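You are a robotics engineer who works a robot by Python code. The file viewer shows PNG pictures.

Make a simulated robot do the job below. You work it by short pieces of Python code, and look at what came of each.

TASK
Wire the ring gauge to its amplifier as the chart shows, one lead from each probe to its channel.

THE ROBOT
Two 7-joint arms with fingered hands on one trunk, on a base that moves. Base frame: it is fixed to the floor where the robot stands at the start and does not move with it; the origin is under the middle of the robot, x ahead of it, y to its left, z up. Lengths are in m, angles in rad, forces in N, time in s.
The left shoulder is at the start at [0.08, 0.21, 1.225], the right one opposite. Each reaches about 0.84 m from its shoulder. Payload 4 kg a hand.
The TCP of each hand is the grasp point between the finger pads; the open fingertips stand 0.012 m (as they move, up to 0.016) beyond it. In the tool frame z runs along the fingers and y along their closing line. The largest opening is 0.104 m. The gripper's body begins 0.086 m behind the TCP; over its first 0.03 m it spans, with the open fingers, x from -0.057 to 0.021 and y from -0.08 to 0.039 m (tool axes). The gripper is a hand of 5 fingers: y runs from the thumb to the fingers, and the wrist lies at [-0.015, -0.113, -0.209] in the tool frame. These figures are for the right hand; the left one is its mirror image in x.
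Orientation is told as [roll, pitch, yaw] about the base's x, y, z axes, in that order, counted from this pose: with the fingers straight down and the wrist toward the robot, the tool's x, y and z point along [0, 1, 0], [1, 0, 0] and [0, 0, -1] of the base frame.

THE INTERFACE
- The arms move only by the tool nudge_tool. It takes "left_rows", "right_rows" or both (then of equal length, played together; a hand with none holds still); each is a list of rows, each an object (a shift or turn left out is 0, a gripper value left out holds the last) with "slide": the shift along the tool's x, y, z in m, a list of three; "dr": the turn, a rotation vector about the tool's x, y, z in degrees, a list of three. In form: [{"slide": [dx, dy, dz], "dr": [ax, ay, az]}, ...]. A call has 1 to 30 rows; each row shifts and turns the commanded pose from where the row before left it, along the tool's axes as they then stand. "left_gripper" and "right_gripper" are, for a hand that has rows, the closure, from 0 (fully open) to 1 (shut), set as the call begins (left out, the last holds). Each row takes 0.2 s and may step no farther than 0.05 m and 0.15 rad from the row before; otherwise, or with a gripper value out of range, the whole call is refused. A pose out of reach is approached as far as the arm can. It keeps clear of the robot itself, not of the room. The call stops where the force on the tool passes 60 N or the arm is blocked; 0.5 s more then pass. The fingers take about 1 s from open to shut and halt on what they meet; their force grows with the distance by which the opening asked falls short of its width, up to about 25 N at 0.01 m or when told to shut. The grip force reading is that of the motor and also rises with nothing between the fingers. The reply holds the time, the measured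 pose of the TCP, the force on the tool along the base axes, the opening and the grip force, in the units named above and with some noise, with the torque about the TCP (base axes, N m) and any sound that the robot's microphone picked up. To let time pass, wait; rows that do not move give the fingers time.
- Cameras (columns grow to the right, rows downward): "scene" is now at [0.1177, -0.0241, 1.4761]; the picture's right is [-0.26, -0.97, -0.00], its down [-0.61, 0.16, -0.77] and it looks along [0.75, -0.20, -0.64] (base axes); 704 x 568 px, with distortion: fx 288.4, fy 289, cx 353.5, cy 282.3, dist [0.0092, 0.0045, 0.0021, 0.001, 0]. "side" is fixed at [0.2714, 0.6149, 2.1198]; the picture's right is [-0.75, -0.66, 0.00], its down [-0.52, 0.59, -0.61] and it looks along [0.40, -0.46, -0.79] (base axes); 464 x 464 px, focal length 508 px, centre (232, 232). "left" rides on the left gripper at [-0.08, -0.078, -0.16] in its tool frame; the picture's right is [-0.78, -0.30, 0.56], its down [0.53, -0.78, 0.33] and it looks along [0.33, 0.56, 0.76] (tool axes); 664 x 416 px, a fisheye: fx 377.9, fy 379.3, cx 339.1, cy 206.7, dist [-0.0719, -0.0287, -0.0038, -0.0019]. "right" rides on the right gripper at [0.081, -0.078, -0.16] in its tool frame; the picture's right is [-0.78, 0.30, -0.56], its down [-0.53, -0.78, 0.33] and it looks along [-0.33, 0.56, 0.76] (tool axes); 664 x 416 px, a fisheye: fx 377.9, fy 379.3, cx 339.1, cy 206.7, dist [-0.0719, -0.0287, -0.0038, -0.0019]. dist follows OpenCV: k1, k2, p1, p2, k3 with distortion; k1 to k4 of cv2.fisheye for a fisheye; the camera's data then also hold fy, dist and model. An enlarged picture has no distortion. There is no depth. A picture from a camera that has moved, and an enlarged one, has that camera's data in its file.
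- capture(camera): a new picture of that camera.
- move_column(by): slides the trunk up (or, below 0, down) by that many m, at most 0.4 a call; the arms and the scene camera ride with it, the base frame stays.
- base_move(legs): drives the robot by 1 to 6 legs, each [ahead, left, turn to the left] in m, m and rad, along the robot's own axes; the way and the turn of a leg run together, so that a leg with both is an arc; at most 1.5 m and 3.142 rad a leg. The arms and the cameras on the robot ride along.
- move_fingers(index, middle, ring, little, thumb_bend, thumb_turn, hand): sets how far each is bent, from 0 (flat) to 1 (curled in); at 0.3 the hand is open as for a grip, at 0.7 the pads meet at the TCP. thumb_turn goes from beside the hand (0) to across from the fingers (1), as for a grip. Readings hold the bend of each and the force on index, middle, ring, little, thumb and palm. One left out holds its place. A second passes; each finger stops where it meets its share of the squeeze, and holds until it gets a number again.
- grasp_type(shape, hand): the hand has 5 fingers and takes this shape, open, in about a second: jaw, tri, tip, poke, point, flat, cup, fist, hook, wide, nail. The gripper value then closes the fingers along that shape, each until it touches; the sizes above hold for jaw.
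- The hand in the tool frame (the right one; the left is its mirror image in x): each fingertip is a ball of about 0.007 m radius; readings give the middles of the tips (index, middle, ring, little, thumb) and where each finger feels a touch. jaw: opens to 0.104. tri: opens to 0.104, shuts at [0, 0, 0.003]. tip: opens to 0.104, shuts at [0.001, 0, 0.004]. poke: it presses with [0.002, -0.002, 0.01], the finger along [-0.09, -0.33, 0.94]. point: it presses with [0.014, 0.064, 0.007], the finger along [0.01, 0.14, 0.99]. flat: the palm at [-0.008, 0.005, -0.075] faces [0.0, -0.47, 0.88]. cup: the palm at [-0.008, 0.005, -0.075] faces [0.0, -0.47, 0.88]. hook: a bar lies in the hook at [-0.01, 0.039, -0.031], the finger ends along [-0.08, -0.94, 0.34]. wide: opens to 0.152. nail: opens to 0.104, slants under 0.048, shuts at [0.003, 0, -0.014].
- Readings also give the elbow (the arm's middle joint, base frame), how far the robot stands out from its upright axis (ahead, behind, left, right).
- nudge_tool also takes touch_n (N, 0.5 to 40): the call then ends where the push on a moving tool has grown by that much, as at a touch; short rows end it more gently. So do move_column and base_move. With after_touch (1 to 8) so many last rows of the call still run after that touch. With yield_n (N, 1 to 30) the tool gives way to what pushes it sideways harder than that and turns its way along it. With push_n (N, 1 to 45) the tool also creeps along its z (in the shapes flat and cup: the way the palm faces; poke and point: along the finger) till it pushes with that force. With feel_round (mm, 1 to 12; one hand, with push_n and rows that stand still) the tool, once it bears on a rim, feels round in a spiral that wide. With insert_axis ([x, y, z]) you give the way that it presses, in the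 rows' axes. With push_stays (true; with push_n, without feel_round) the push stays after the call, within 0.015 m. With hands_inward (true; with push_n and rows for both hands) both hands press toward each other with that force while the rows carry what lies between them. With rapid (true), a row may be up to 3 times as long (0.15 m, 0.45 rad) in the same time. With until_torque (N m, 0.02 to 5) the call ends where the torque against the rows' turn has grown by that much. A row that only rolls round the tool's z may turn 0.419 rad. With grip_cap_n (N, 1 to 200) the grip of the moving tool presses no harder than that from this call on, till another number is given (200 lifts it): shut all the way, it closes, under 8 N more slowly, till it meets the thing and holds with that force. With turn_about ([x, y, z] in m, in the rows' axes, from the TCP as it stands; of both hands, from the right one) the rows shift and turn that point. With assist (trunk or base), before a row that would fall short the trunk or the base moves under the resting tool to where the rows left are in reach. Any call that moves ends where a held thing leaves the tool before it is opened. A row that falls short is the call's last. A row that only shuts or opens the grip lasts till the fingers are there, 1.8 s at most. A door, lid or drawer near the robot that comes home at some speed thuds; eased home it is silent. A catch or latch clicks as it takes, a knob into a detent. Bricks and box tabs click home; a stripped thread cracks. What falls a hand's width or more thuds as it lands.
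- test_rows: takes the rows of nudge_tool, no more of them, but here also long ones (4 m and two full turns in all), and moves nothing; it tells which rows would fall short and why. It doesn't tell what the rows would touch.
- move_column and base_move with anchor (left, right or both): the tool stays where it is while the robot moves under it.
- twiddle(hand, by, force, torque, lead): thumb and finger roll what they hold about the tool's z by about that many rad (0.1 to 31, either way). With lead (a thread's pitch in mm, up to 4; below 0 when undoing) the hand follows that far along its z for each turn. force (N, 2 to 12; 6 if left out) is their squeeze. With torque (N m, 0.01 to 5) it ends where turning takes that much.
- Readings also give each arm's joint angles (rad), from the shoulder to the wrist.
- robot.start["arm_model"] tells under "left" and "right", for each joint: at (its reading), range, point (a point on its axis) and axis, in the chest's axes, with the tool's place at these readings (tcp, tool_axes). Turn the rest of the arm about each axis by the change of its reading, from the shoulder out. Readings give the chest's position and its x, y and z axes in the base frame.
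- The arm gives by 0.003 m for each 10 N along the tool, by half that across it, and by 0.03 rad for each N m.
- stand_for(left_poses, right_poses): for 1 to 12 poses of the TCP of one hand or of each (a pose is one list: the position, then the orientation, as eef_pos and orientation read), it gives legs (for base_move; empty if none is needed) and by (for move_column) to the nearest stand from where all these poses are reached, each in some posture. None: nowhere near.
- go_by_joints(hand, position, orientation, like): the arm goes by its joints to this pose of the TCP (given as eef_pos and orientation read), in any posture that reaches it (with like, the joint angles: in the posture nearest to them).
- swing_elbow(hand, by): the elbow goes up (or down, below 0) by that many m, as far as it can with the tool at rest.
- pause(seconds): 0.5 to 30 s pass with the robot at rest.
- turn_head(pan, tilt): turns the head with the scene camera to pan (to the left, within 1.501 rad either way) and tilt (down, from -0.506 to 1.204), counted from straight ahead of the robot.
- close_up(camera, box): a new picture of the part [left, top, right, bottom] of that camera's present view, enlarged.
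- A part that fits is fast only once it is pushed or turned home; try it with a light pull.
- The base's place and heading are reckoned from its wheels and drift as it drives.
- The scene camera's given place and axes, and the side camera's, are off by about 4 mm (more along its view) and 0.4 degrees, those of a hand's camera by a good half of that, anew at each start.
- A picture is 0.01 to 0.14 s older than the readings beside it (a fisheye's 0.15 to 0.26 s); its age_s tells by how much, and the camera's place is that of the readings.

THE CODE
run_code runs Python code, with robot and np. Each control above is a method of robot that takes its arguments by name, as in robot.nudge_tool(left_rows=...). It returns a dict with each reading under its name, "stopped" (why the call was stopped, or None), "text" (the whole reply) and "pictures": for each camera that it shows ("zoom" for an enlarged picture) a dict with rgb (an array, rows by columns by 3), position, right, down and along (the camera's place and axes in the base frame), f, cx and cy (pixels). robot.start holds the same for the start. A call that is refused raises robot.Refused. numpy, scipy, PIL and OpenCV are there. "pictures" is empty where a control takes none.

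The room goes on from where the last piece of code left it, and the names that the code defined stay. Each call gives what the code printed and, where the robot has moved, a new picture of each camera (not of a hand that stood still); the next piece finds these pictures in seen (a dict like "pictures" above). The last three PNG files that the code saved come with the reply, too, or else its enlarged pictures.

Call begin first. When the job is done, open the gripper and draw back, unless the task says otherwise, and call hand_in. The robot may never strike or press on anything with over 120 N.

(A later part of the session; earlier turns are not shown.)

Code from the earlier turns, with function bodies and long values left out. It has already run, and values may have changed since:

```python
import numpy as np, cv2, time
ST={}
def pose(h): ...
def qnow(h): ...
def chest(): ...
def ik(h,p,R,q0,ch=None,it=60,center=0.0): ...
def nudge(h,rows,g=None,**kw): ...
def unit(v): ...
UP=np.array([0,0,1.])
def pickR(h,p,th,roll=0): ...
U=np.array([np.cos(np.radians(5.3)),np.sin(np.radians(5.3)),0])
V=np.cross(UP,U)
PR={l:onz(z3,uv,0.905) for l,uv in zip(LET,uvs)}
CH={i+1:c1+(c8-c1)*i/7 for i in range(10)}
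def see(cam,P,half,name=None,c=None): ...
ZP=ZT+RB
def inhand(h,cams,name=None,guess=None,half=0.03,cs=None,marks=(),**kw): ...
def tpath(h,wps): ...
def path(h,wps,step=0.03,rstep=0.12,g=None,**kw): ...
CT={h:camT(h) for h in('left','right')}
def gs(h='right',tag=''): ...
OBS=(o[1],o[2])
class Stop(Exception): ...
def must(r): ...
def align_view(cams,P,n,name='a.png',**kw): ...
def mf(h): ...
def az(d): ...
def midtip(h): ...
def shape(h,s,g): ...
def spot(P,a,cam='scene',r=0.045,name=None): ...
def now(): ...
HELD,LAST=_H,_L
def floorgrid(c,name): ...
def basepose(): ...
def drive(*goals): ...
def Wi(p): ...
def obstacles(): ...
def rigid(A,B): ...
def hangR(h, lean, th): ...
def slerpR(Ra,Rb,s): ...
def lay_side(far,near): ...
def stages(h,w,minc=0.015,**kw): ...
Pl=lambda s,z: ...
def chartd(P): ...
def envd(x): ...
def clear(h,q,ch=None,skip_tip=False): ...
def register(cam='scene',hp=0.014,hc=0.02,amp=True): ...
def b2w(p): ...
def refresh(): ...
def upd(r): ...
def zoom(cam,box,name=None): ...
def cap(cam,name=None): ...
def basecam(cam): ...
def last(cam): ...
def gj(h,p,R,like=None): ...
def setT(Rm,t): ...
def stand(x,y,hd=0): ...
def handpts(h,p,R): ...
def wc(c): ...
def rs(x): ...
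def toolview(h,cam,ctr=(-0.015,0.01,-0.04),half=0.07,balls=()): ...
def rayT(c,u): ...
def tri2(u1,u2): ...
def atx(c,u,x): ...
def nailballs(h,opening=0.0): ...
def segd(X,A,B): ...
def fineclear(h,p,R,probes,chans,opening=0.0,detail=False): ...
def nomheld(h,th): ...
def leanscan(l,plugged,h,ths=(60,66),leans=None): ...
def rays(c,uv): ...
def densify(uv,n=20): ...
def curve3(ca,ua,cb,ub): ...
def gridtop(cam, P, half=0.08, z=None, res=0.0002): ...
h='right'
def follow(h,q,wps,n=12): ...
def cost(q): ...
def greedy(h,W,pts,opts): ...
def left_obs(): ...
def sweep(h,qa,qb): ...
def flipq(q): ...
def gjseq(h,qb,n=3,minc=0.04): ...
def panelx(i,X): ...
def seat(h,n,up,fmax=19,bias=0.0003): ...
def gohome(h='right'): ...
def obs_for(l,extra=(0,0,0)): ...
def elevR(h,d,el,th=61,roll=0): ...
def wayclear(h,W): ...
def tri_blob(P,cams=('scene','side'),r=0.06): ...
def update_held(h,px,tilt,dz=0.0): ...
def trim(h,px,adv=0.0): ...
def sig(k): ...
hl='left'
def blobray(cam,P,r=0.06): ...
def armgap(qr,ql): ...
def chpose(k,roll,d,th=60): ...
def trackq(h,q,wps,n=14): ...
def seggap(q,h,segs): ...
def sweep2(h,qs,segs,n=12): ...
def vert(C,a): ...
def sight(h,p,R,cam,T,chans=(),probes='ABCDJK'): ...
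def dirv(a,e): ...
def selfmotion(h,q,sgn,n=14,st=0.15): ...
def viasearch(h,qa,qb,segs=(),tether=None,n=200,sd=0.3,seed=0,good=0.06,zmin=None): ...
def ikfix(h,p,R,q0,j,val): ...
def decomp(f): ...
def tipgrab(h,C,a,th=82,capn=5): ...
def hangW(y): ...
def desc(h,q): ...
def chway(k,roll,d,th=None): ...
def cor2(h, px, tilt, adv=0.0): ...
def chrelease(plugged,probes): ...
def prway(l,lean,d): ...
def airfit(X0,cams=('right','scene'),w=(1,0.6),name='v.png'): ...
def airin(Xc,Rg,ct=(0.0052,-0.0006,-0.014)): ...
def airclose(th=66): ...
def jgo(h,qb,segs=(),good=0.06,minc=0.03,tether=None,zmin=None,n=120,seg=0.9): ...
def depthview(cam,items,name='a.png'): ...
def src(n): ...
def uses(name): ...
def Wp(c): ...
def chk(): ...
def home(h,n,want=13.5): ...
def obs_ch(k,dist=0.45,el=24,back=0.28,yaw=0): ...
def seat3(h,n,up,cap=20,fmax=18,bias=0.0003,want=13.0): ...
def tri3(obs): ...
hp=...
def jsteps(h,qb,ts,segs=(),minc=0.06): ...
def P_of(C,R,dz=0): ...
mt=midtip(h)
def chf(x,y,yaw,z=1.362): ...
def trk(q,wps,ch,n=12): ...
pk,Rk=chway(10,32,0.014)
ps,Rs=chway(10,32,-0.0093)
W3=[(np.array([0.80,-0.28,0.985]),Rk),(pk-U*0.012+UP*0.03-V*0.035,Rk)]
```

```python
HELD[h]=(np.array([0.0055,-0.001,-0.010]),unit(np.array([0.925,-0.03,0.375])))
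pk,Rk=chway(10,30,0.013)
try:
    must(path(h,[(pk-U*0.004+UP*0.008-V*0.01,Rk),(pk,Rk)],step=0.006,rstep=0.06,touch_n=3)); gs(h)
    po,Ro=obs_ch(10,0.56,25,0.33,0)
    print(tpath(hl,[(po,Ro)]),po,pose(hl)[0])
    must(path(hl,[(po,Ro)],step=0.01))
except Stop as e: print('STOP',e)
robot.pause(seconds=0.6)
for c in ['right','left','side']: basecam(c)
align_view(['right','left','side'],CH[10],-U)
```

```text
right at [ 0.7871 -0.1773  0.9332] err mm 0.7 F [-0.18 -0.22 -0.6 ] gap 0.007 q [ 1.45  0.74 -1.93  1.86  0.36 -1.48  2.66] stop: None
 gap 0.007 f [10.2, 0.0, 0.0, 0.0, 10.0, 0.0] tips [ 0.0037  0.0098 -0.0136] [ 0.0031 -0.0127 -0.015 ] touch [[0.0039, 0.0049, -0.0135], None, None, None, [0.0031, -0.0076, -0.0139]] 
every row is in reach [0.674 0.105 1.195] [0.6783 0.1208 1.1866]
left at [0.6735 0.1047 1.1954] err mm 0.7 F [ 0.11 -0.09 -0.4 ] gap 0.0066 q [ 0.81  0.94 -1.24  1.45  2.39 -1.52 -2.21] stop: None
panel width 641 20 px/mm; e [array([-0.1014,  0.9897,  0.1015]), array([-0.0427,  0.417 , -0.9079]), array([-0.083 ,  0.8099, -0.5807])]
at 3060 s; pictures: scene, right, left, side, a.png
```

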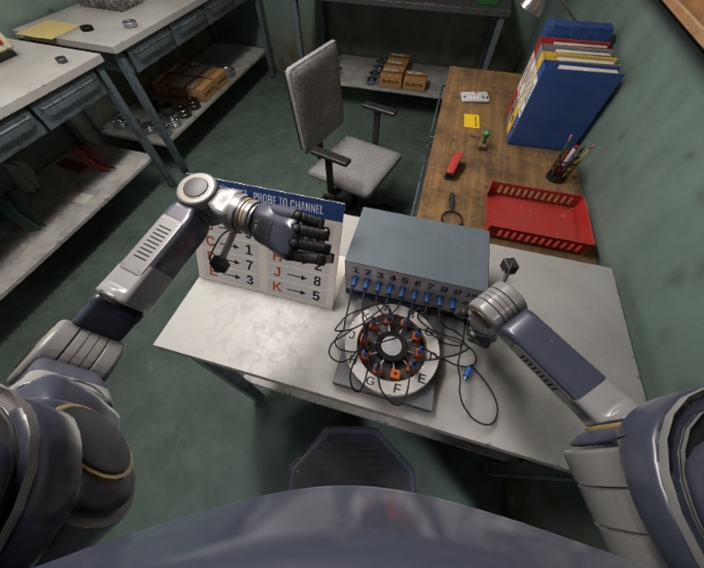

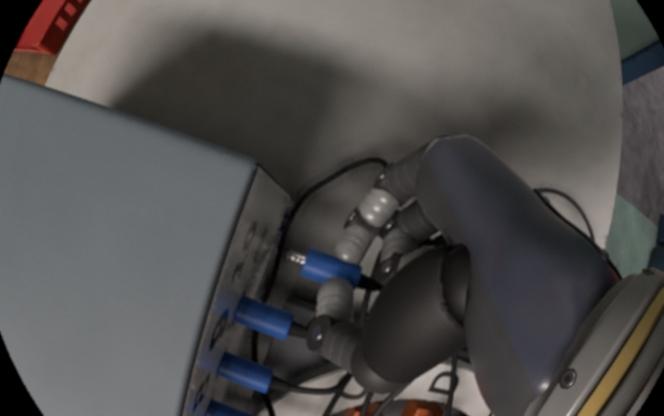

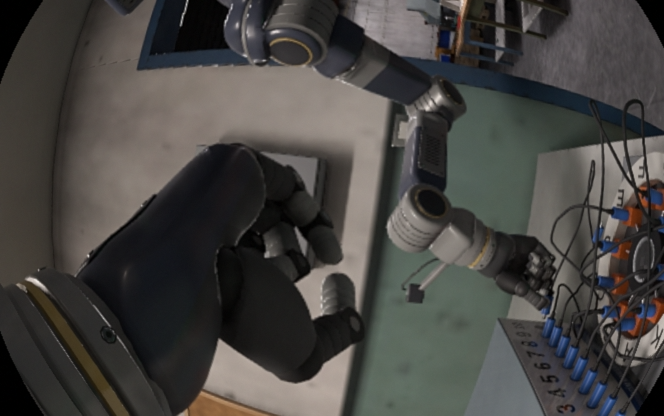

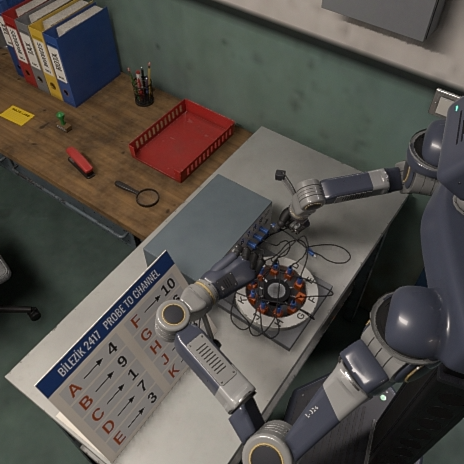

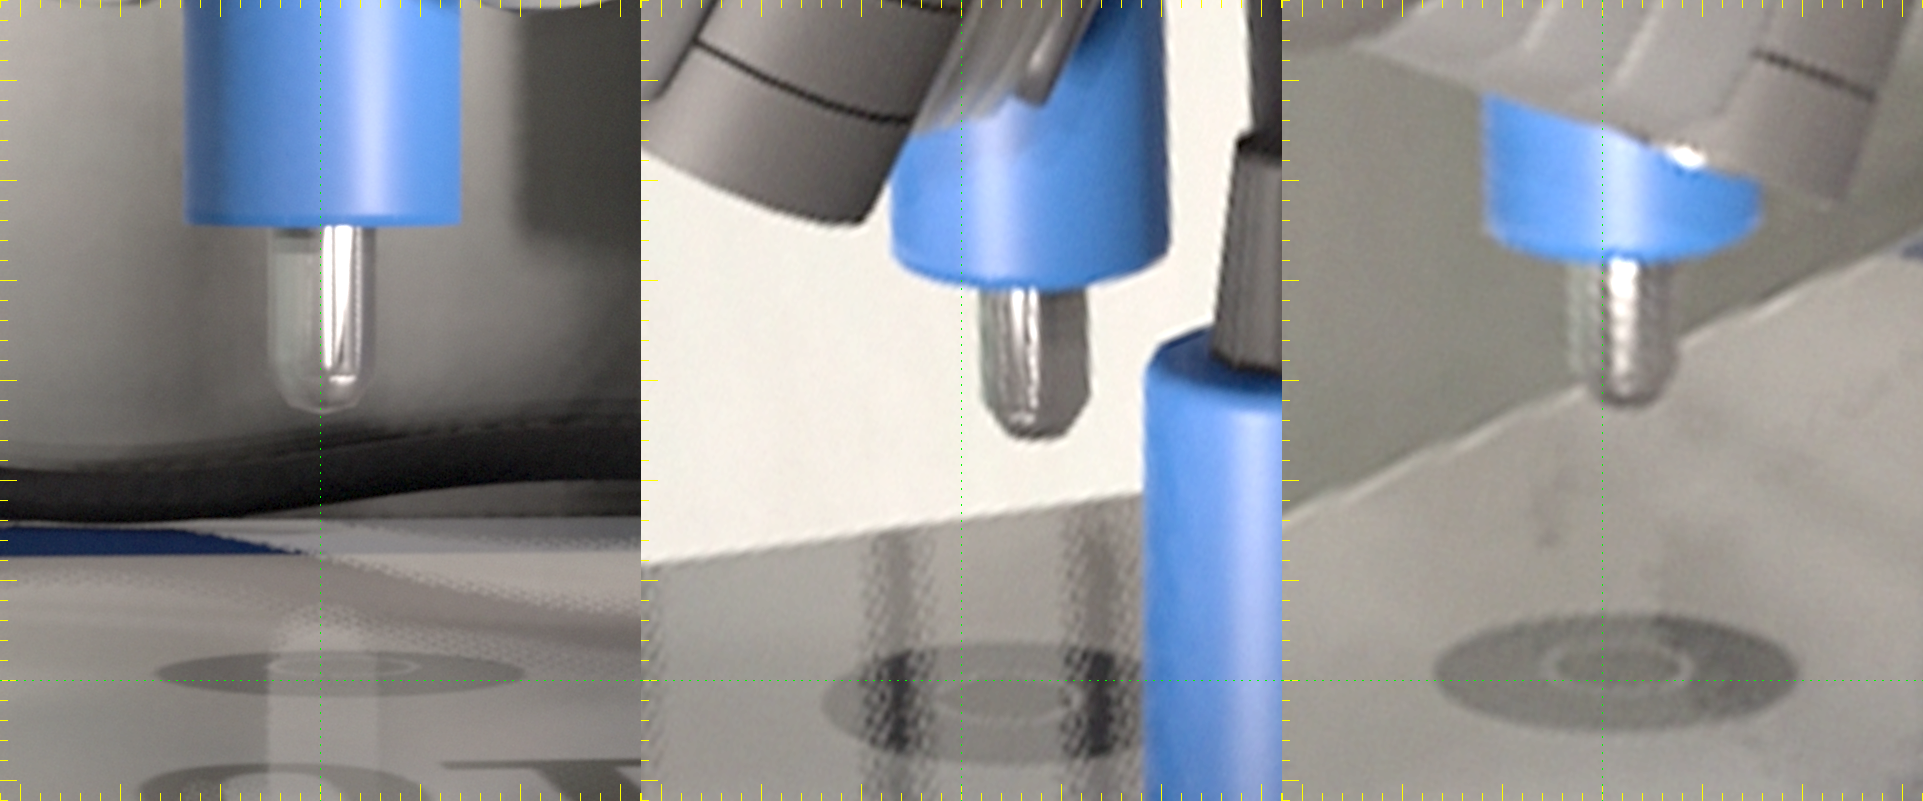

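```python
cor2(h,[-18,30,8],[0,1.3,1.0],0.008)
robot.pause(seconds=0.6)
for c in ['right','left','side']: basecam(c)
align_view(['right','left','side'],CH[10],-U)
```

```text
shift mm [8.15 1.67 1.36] turn [ 0.1 -1.4 -0.2]
panel width 641 20 px/mm; e [array([-0.1014,  0.9903,  0.0952]), array([-0.0427,  0.4169, -0.9079]), array([-0.083 ,  0.8099, -0.5807])]
at 3061 s; pictures: scene, right, side, a.png
```

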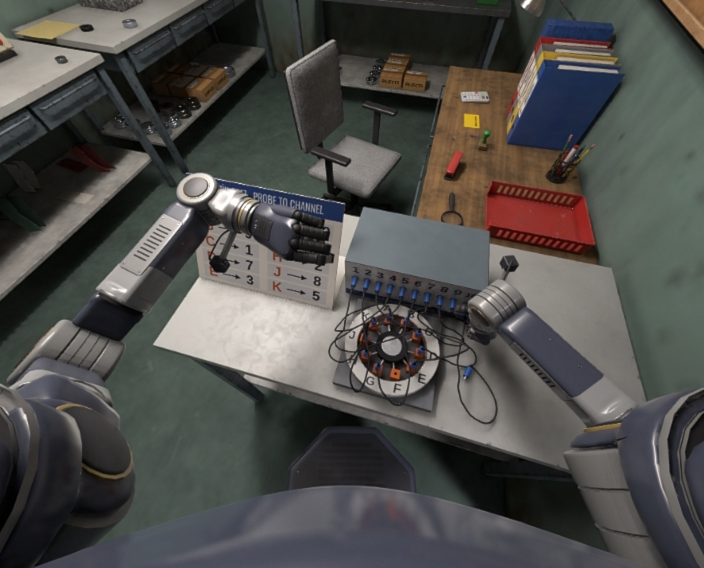

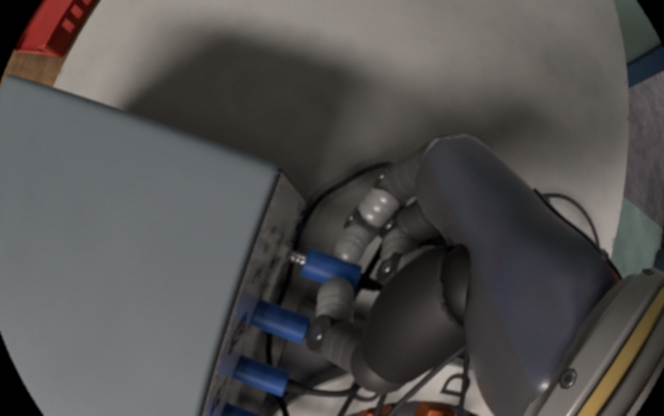

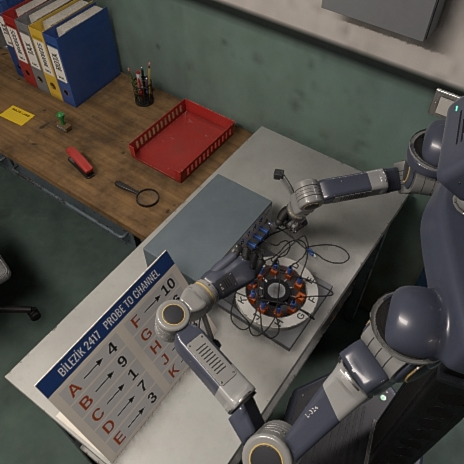

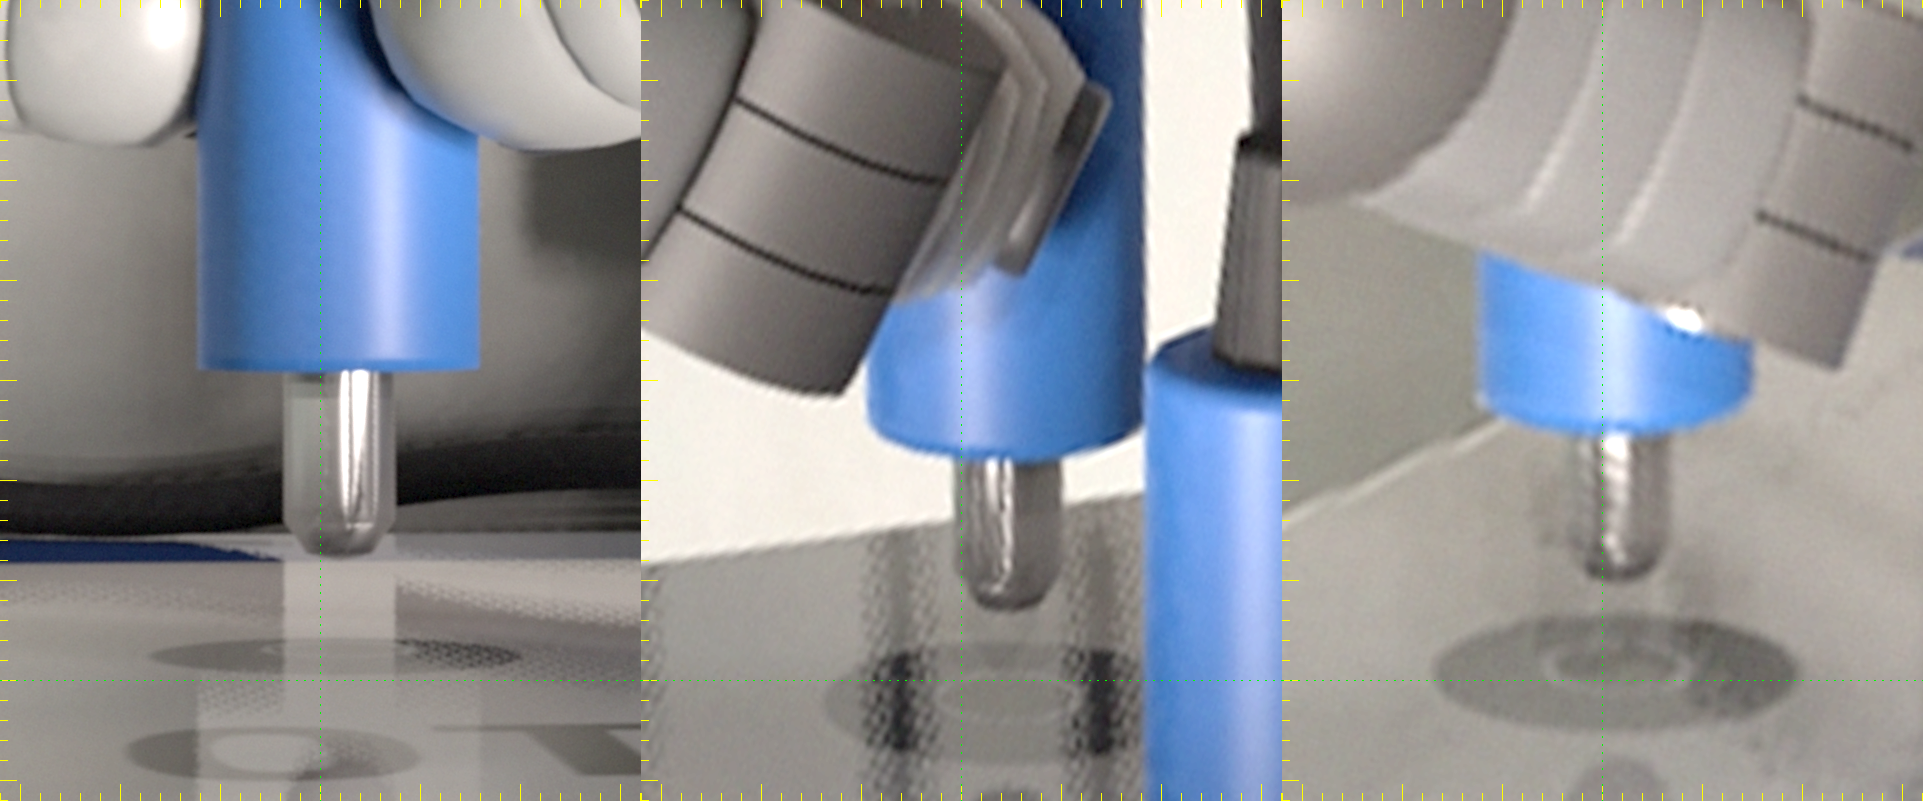

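```python
try:
    s=seat3(h,-U,0.0047,cap=200,want=14)
except Stop as e: print('STOP',e)
align_view(['right','left','side'],CH[10],-U,name='a2.png')
```

```text
depth 1.2 push 2.3 side 0.3 (thumb -0.3) grip [20.3, 20.7] 
  depth 2.5 push 4.2 side 1.4 (thumb -0.9) grip [22.8, 20.8] 
  depth 3.1 push 4.5 side 1.2 (thumb -0.9) grip [22.6, 20.6] 
  depth 5.4 push 7.0 side 0.9 (thumb -0.7) grip [22.8, 21.4] 
  depth 6.5 push 10.1 side 1.4 (thumb -1.4) grip [24.4, 21.8] 
   HEARD snap
  depth 10.8 push 7.7 side 1.1 (thumb -1.1) grip [24.2, 21.9] 
  depth 9.6 push 8.5 side 1.3 (thumb -1.3) grip [24.3, 22.0] 
  depth 9.7 push 12.6 side 2.4 (thumb -2.4) grip [24.7, 22.0] 
  depth 9.9 push 15.3 side 3.3 (thumb -3.3) grip [25.3, 21.8] 
snap True
panel width 641 20 px/mm; e [array([-0.1015,  0.9906,  0.0918]), array([-0.0426,  0.4154, -0.9086]), array([-0.083 ,  0.8099, -0.5807])]
at 3072 s; pictures: scene, right, side, a2.png
```

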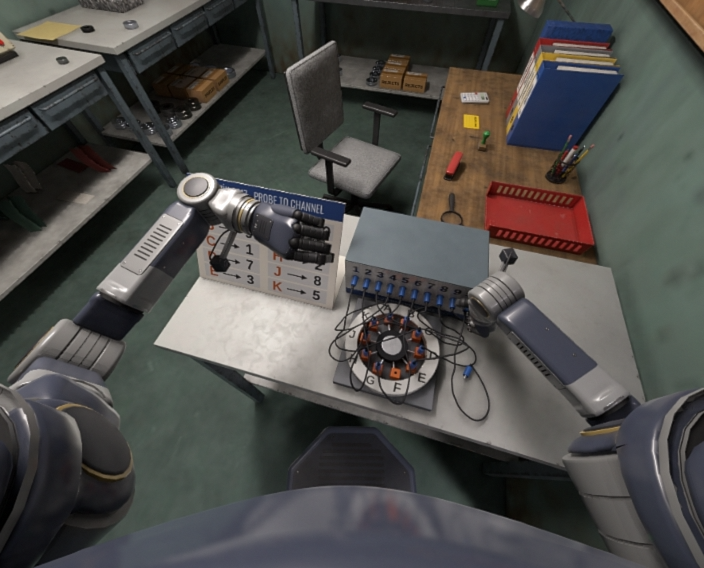

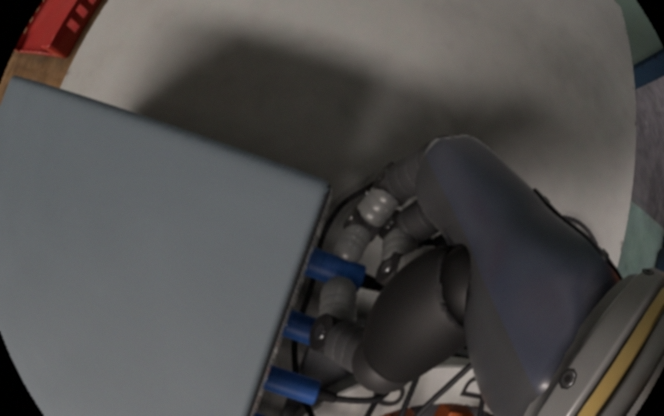

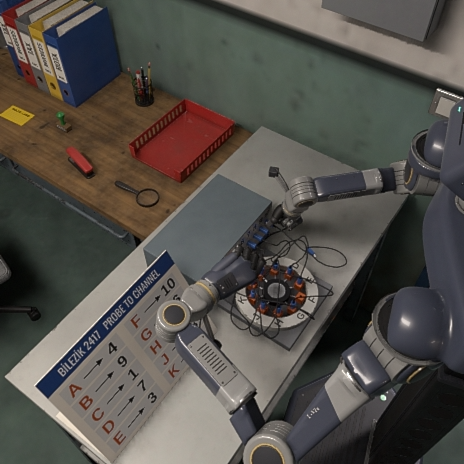

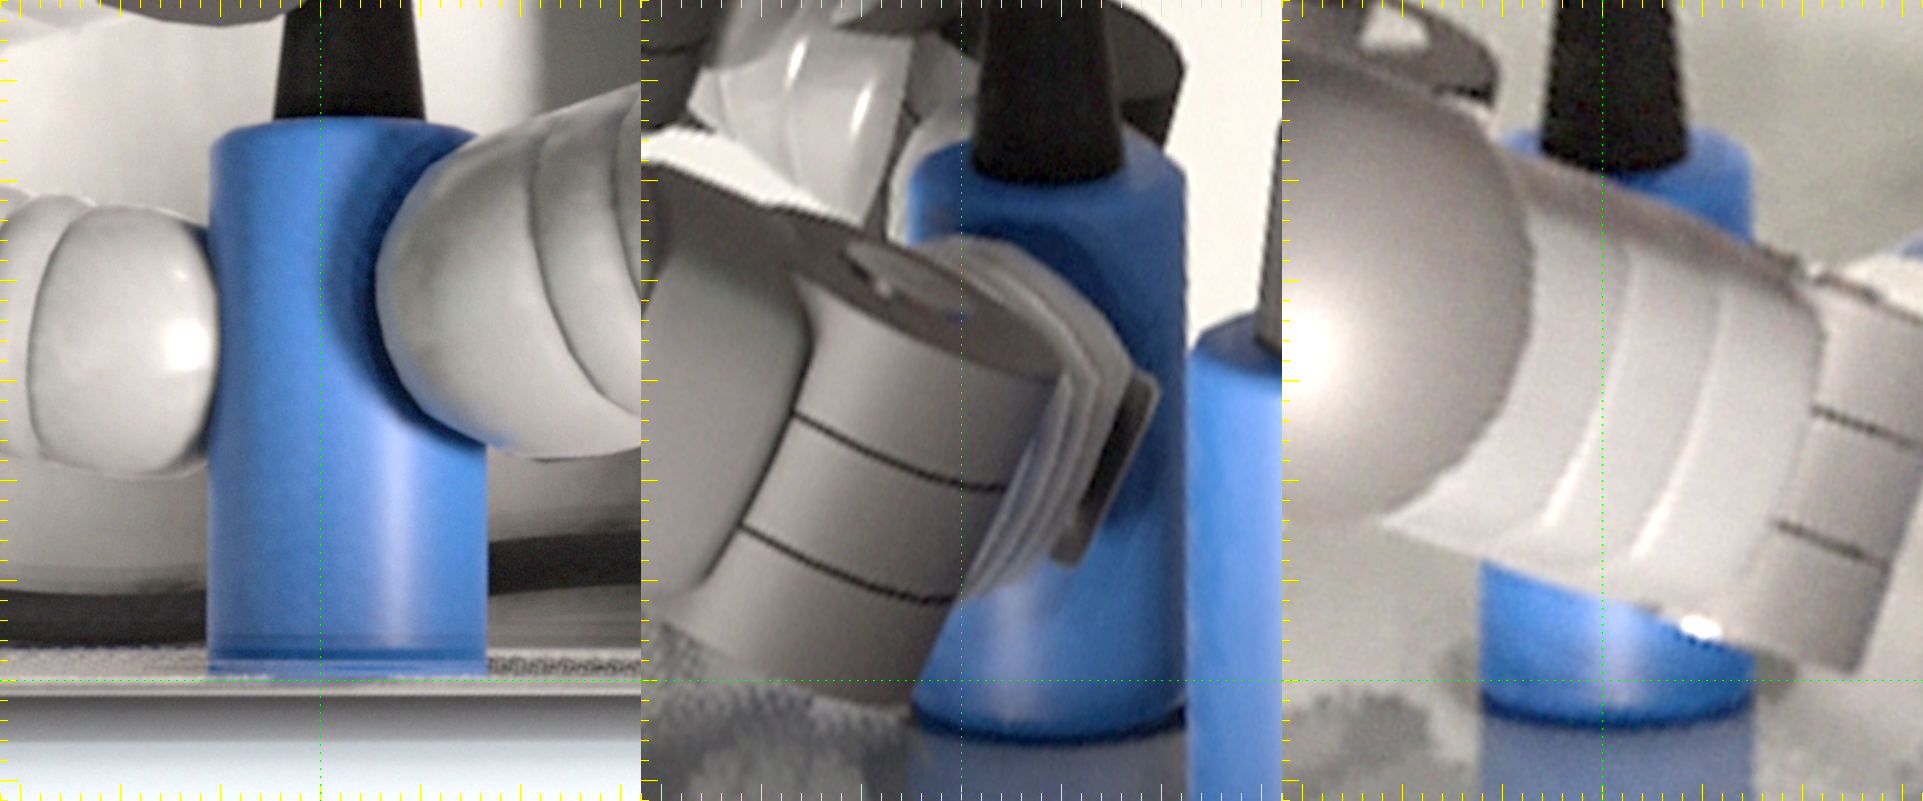

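```python
try:
    chrelease([1,2,3,4,5,6,7,8,9],'ABCDEGHJK')
    p,R=pose(h)
    Rl=pickR(h,az(40),75,0)
    W=[(p+UP*0.02-V*0.03,slerpR(R,Rl,0.2)),(np.array([0.78,-0.30,1.08]),slerpR(R,Rl,0.7)),(np.array([0.76,-0.36,1.06]),Rl)]
    t=tpath(h,W); print(t)
    if 'every' in t: must(path(h,W,step=0.01,rstep=0.08,touch_n=2.5))
except Stop as e: print('STOP',e)
for c in ['right','left','side','scene']: basecam(c)
c=see('scene',np.array([0.67,-0.22,0.90]),0.17,name='a.png')
c=see('side',np.array([0.67,-0.22,0.90]),0.17,name='b.png')
align_view(['left','side'],CH[10],-U,name='a2.png')
```

```text
pull -3.5 N after 1.6 mm
every row is in reach [(0.0159, 'amp', 0), (0.0272, 'amp', 0), (0.062, 'amp', 0)]
right at [ 0.7723 -0.209   1.0397] err mm 0.5 F [-0.37 -0.34 -0.4 ] gap 0.0197 q [ 1.52  0.87 -1.72  2.15  0.55 -1.73  2.59] stop: None
every row is in reach
right at [ 0.7605 -0.3612  1.0593] err mm 1.5 F [-0.13  0.29  0.  ] gap 0.0197 q [ 1.86  1.51 -2.06  2.24  0.46 -1.18  2.06] stop: None
panel width 641 20 px/mm; e [array([-0.0427,  0.4166, -0.9081]), array([-0.083 ,  0.8099, -0.5807])]
at 3092 s; pictures: scene, right, side, a.png, b.png, a2.png
```

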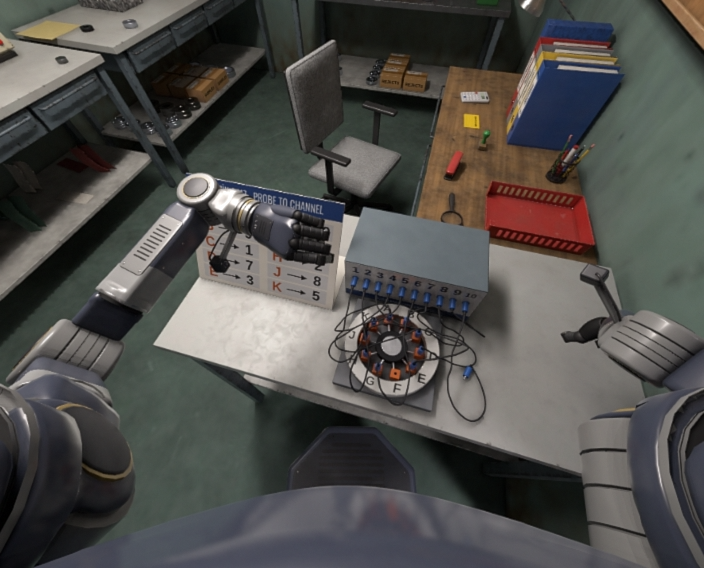

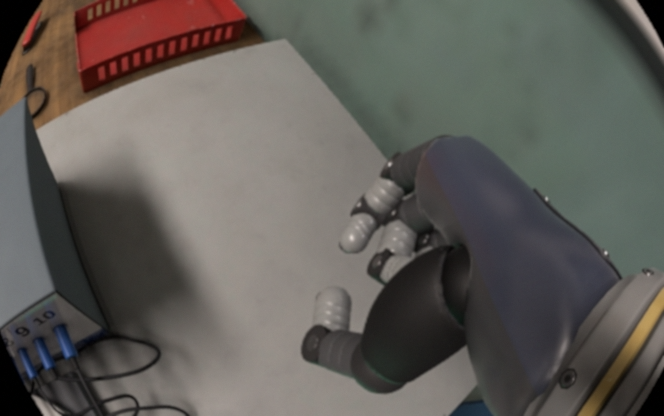

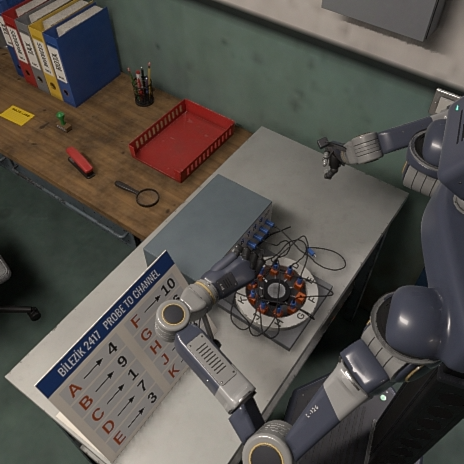

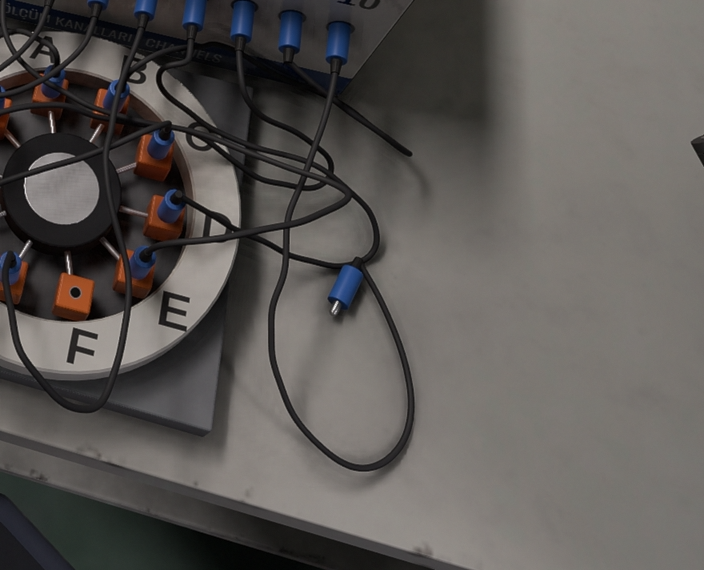

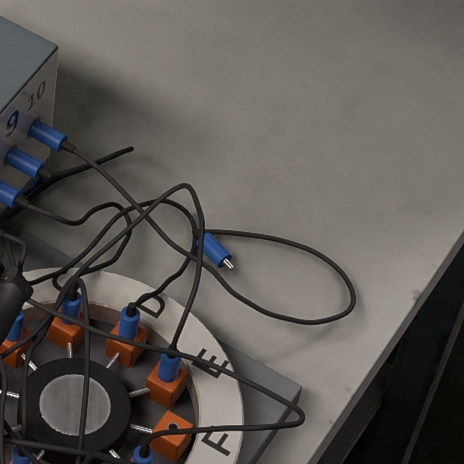

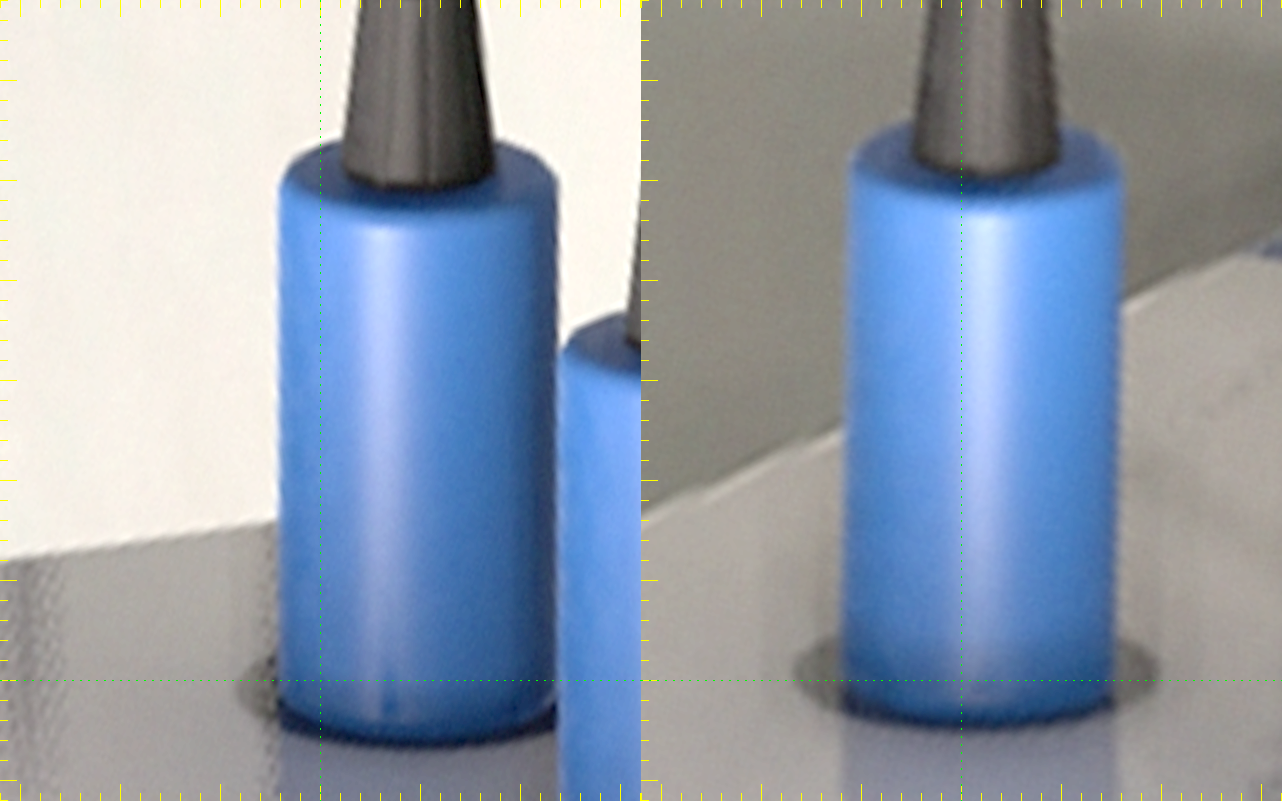

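```python
Cn,an=spot(np.array([0.68,-0.235,ZP]),az(160),'scene',0.04)
ch=chf(0.173,0.0,0.08,1.36)
HELD[h]=(np.array([0.0055,-0.0015,-0.0105]),unit(np.array([0.91,-0.06,0.41])))
pF,RF=prway('F',203,0.012)
qF,e=ik(h,pF,RF,np.array([0.53,-0.15,-0.22,1.39,-1.76,1.26,0.02]),ch)
for C,a_ in (([0.68,-0.37],80),([0.68,-0.37],95),([0.68,-0.37],110)):
    Rg=pickR(h,az(a_),63); pg=np.array([C[0],C[1],ZP])-Rg@mt
    Rt=pickR(h,an,85); Rt2=pickR(h,az(a_),85)
    W=[(pF+UP*0.02+az(260)*0.03,RF),(np.array([0.56,-0.18,0.97]),slerpR(RF,Rg,0.2)),(np.array([0.60,-0.30,0.97]),slerpR(RF,Rg,0.65)),(pg+UP*0.06,Rg),(pg,Rg),P_of(C,Rt2,0.02),P_of(Cn,Rt,0.0)]
    r=trk(qF,W,ch)
    print(C,a_,r if r[0] is None else (r[1],[q.tolist() for q in r[0]],[clear(h,q,ch,skip_tip=True)[:2] for q in r[0]]))
po=obs_for('F',(-0.05,-0.01,0.01)); print(po,po+OBS[1]@CT['left']['position'],ik(hl,po,OBS[1],qnow(hl),ch))
```

```text
spot [ 0.6847 -0.233   0.8575] az 167 [(166, 0.62)] others []
[0.68, -0.37] 80 (0.07, [[0.3, -0.17, 0.06, 1.59, -1.83, 1.36, 0.22], [0.03, -0.35, 0.57, 1.73, -1.63, 1.38, 0.62], [-0.35, -0.13, 1.19, 1.7, -1.96, 1.32, 1.79], [0.38, 0.38, 0.62, 1.21, -2.6, 1.31, 2.48], [0.74, 0.34, 0.1, 1.0, -2.39, 1.09, 2.44], [0.7, 0.23, -0.08, 1.36, -2.79, 1.02, 2.72], [0.78, 0.7, -0.88, 0.8, -1.94, 1.37, 1.58]], [(0.063, 'ring'), (0.126, 'ring'), (0.146, 'table'), (0.065, 'table'), (0.004, 'table'), (0.067, 'table'), (0.046, 'table')])
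[0.68, -0.37] 95 (0.31, [[0.3, -0.17, 0.06, 1.59, -1.83, 1.36, 0.22], [-0.0, -0.32, 0.6, 1.74, -1.69, 1.43, 0.64], [-0.1, 0.15, 1.16, 1.63, -2.23, 1.7, 1.61], [0.75, 0.47, 0.12, 1.03, -2.42, 1.4, 2.35], [1.03, 0.52, -0.44, 0.79, -2.1, 1.15, 2.28], [1.09, 0.34, -0.57, 1.27, -2.51, 1.07, 2.49], [0.84, 0.76, -1.1, 0.8, -1.77, 1.3, 1.6]], [(0.063, 'ring'), (0.126, 'ring'), (0.148, 'table'), (0.065, 'table'), (0.005, 'table'), (0.066, 'table'), (0.045, 'table')])
[0.68, -0.37] 110 (0.18, [[0.3, -0.17, 0.06, 1.59, -1.83, 1.36, 0.22], [-0.03, -0.29, 0.63, 1.75, -1.75, 1.48, 0.66], [0.26, 0.23, 0.77, 1.55, -2.29, 1.82, 1.53], [0.96, 0.64, -0.35, 0.81, -2.15, 1.43, 2.2], [1.04, 0.74, -0.81, 0.52, -1.73, 1.19, 2.05], [1.32, 0.56, -1.03, 1.15, -2.14, 1.05, 2.32], [0.87, 0.82, -1.27, 0.8, -1.63, 1.24, 1.61]], [(0.063, 'ring'), (0.126, 'ring'), (0.152, 'table'), (0.067, 'table'), (0.005, 'table'), (0.068, 'table'), (0.045, 'table')])
[0.5434 0.1068 1.0859] [0.4694 0.2849 1.0597] (array([ 1.3362,  0.5972, -1.5276,  1.5644,  2.1074, -1.4914, -2.3699]), 9.631740497000907e-05)
at 3092 s; pictures: 4362_zoom.png
```

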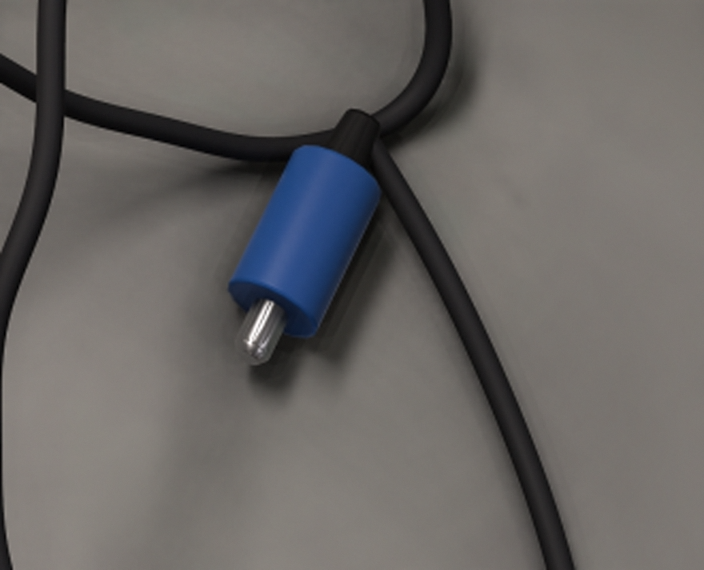

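```python
p,R=pose(h)
must(path(h,[(p+UP*0.05+np.array([0.02,0.03,0]),R)],step=0.02))
x0,y0,t0=[float(v) for v in ST['robot x, y, heading']]
d=np.array([0.173-x0,0.0-y0]); ah=d@[np.cos(t0),np.sin(t0)]; lf=d@[-np.sin(t0),np.cos(t0)]
print(ah,lf,0.08-t0)
r=upd(robot.base_move(legs=[[float(ah),float(lf),0.0],[0.0,0.0,float(0.08-t0)]])); print(r['stopped'],ST['robot x, y, heading'])
print(pose(h)[0],pose(hl)[0],ST['right_elbow'],ST['left_elbow'],chest()[0])
for c in ['right','left','side','scene']: basecam(c)
align_view(['scene','side','left'],PR['F'],UP)
```

```text
right at [ 0.7799 -0.3294  1.1097] err mm 2.0 F [ 0.29  0.13 -0.3 ] gap 0.0197 q [ 1.7   1.67 -1.87  2.27  0.73 -1.29  2.12] stop: None
-0.09205470926322996 0.10950170959576105 -0.28013408142557383
None [np.float64(0.1728733181482723), np.float64(0.0018924593223730902), np.float64(0.07713408142557385)]
[ 0.5644 -0.3858  1.1098] [0.5833 0.0629 1.1955] [ 0.242 -0.5    1.396] [0.375 0.414 1.175] [ 0.1781 -0.001   1.3562]
panel width 641 20 px/mm; e [array([-0.2035, -0.9791,  0.    ]), array([-0.9005, -0.4349,  0.    ]), array([-0.9919, -0.1271,  0.    ])]
at 3096 s; pictures: scene, right, left, side, a.png
```

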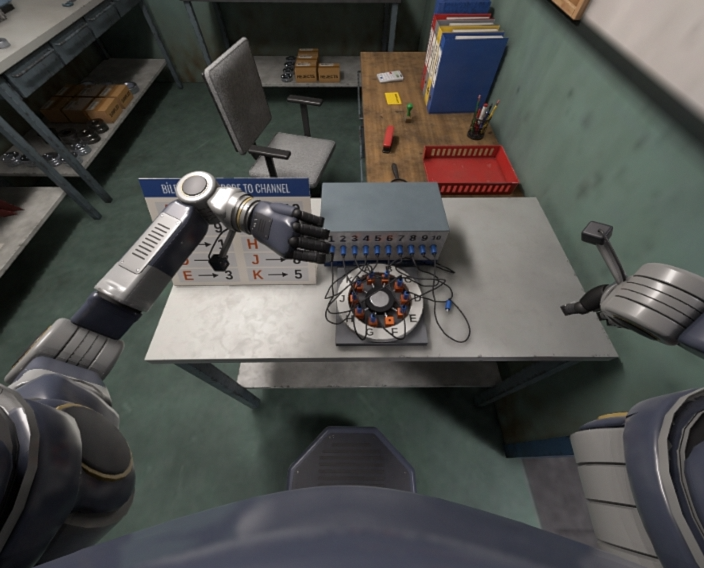

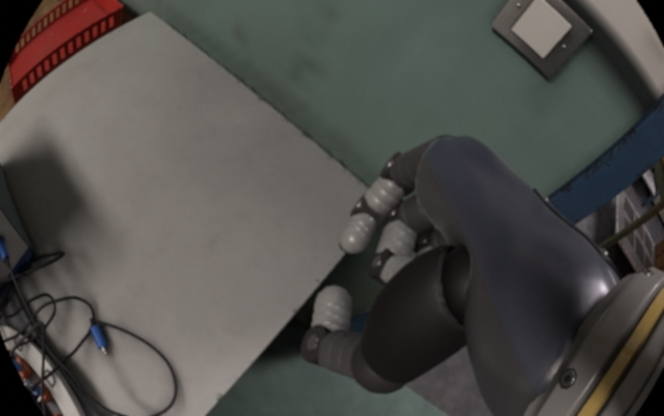

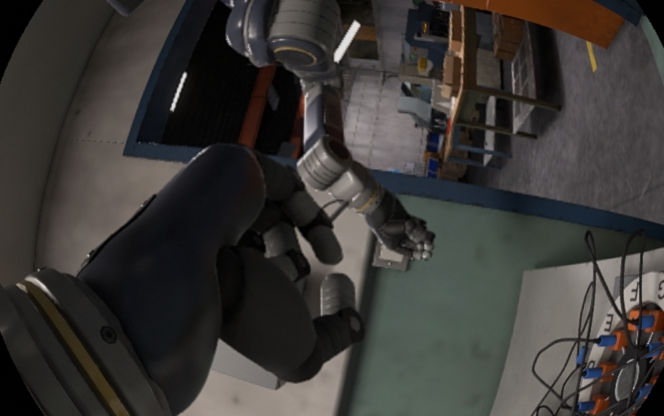

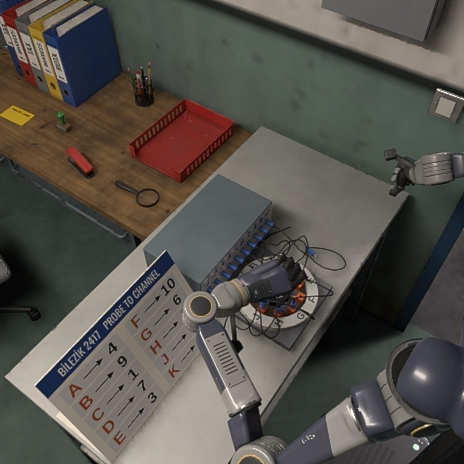

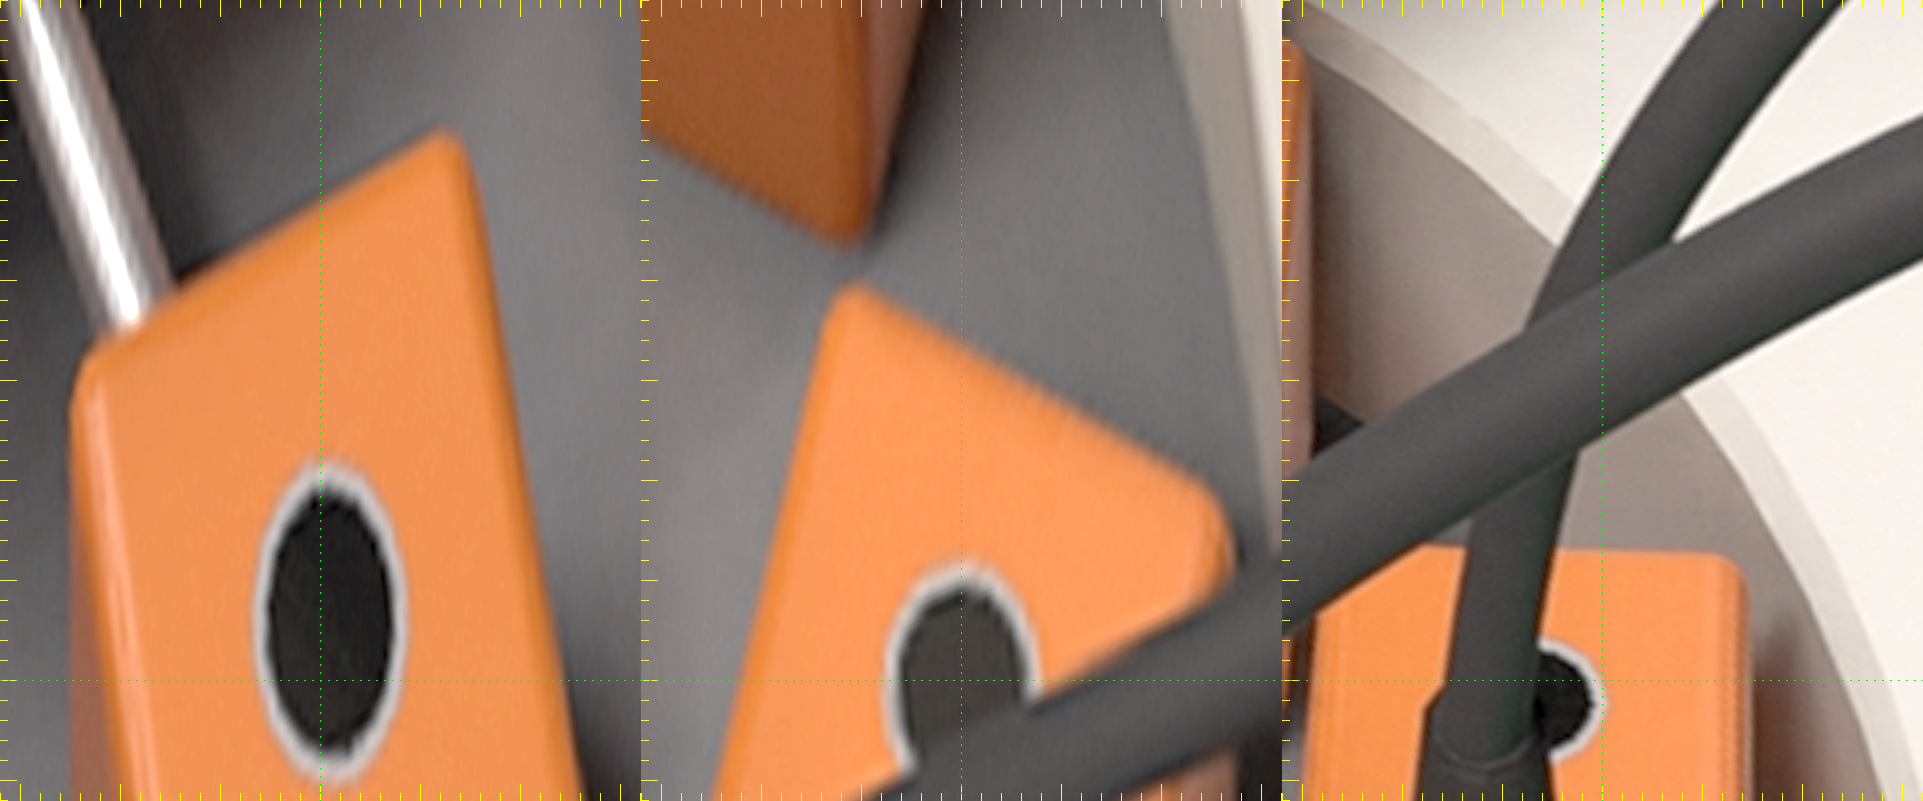

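```python
shape(h,'tip',0.8); nudge(h,[{}]*2); tm=midtip(h); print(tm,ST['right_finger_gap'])
Rh=pickR(h,az(140),85); ph=np.array([0.66,-0.33,1.05])
qb,e=ik(h,ph,Rh,np.array([1.1,0.7,-1.1,1.5,-1.8,1.3,2.0]),center=0.3); print(qb,e,clear(h,qb))
src('sweep2'); src('viasearch')
print(sweep2(h,[qnow(h),qb],list(hp)))
v,s=viasearch(h,qnow(h),qb,hp,None,n=120,good=0.06,zmin=None); print(v,s,sweep2(h,[qnow(h),v,qb],list(hp)))
```

```text
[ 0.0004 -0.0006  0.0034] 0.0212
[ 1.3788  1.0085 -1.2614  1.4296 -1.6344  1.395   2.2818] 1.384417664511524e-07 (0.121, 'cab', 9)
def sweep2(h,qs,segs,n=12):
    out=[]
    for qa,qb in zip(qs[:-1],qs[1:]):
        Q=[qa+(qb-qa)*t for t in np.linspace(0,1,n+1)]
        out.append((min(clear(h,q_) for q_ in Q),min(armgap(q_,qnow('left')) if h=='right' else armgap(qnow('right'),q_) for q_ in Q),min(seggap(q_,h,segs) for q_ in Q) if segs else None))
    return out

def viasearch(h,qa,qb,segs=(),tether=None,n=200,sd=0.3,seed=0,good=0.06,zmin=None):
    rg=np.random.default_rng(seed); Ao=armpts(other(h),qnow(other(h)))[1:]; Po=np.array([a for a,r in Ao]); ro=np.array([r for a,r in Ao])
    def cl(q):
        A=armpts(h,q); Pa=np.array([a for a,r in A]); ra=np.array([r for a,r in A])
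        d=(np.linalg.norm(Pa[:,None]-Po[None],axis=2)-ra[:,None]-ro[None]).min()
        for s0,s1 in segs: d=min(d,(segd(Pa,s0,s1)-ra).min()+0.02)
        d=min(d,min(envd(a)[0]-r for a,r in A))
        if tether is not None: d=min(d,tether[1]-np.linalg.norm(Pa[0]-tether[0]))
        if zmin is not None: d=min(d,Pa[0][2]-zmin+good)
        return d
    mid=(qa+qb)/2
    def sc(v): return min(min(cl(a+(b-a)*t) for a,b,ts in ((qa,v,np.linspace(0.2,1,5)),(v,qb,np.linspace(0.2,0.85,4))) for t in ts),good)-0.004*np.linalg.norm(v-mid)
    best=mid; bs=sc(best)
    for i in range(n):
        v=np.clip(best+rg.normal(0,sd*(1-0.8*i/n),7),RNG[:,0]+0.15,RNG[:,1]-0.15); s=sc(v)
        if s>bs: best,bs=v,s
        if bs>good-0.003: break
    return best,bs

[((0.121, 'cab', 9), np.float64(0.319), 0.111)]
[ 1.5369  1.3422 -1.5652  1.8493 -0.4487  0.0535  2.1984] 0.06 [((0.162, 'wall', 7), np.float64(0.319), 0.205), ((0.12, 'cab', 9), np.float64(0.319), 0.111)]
at 3099 s; pictures: scene, side
```

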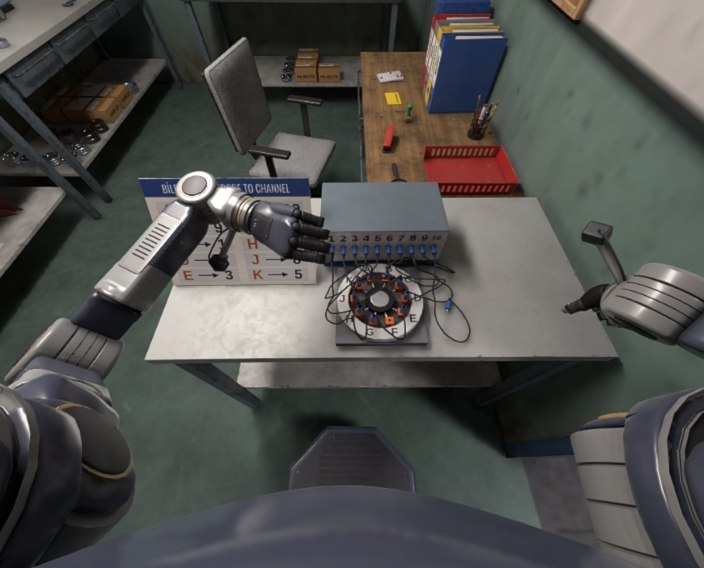

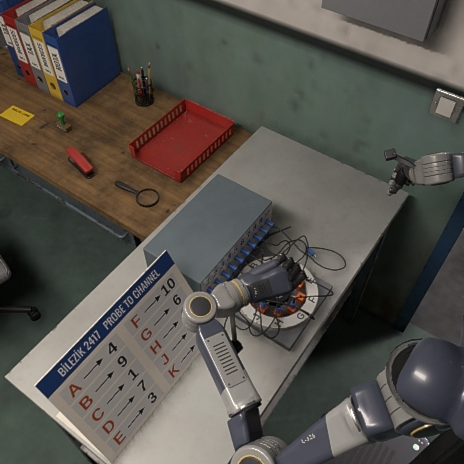

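```python
try:
    must(gj(h,ph,Rh,qb))
except Exception as e: print('ERR',e)
print(qnow(h),mf(h))
basecam('right')
try: Cn,an=spot(Cn,an,'right',0.045,name='a.png')
except Exception as e: print(e)
```

```text
right gj [ 0.66   -0.33    1.0494] q [ 1.39  1.01 -1.28  1.44 -1.63  1.39  2.28] elbow [ 0.316 -0.451  1.193] stop None
[ 1.393  1.012 -1.276  1.443 -1.628  1.386  2.285] [-0.11  0.09 -0.8 ]
spot [ 0.6854 -0.2334  0.8575] az 167 [(171, 0.84)] others []
at 3104 s; pictures: scene, right, side, a.png
```

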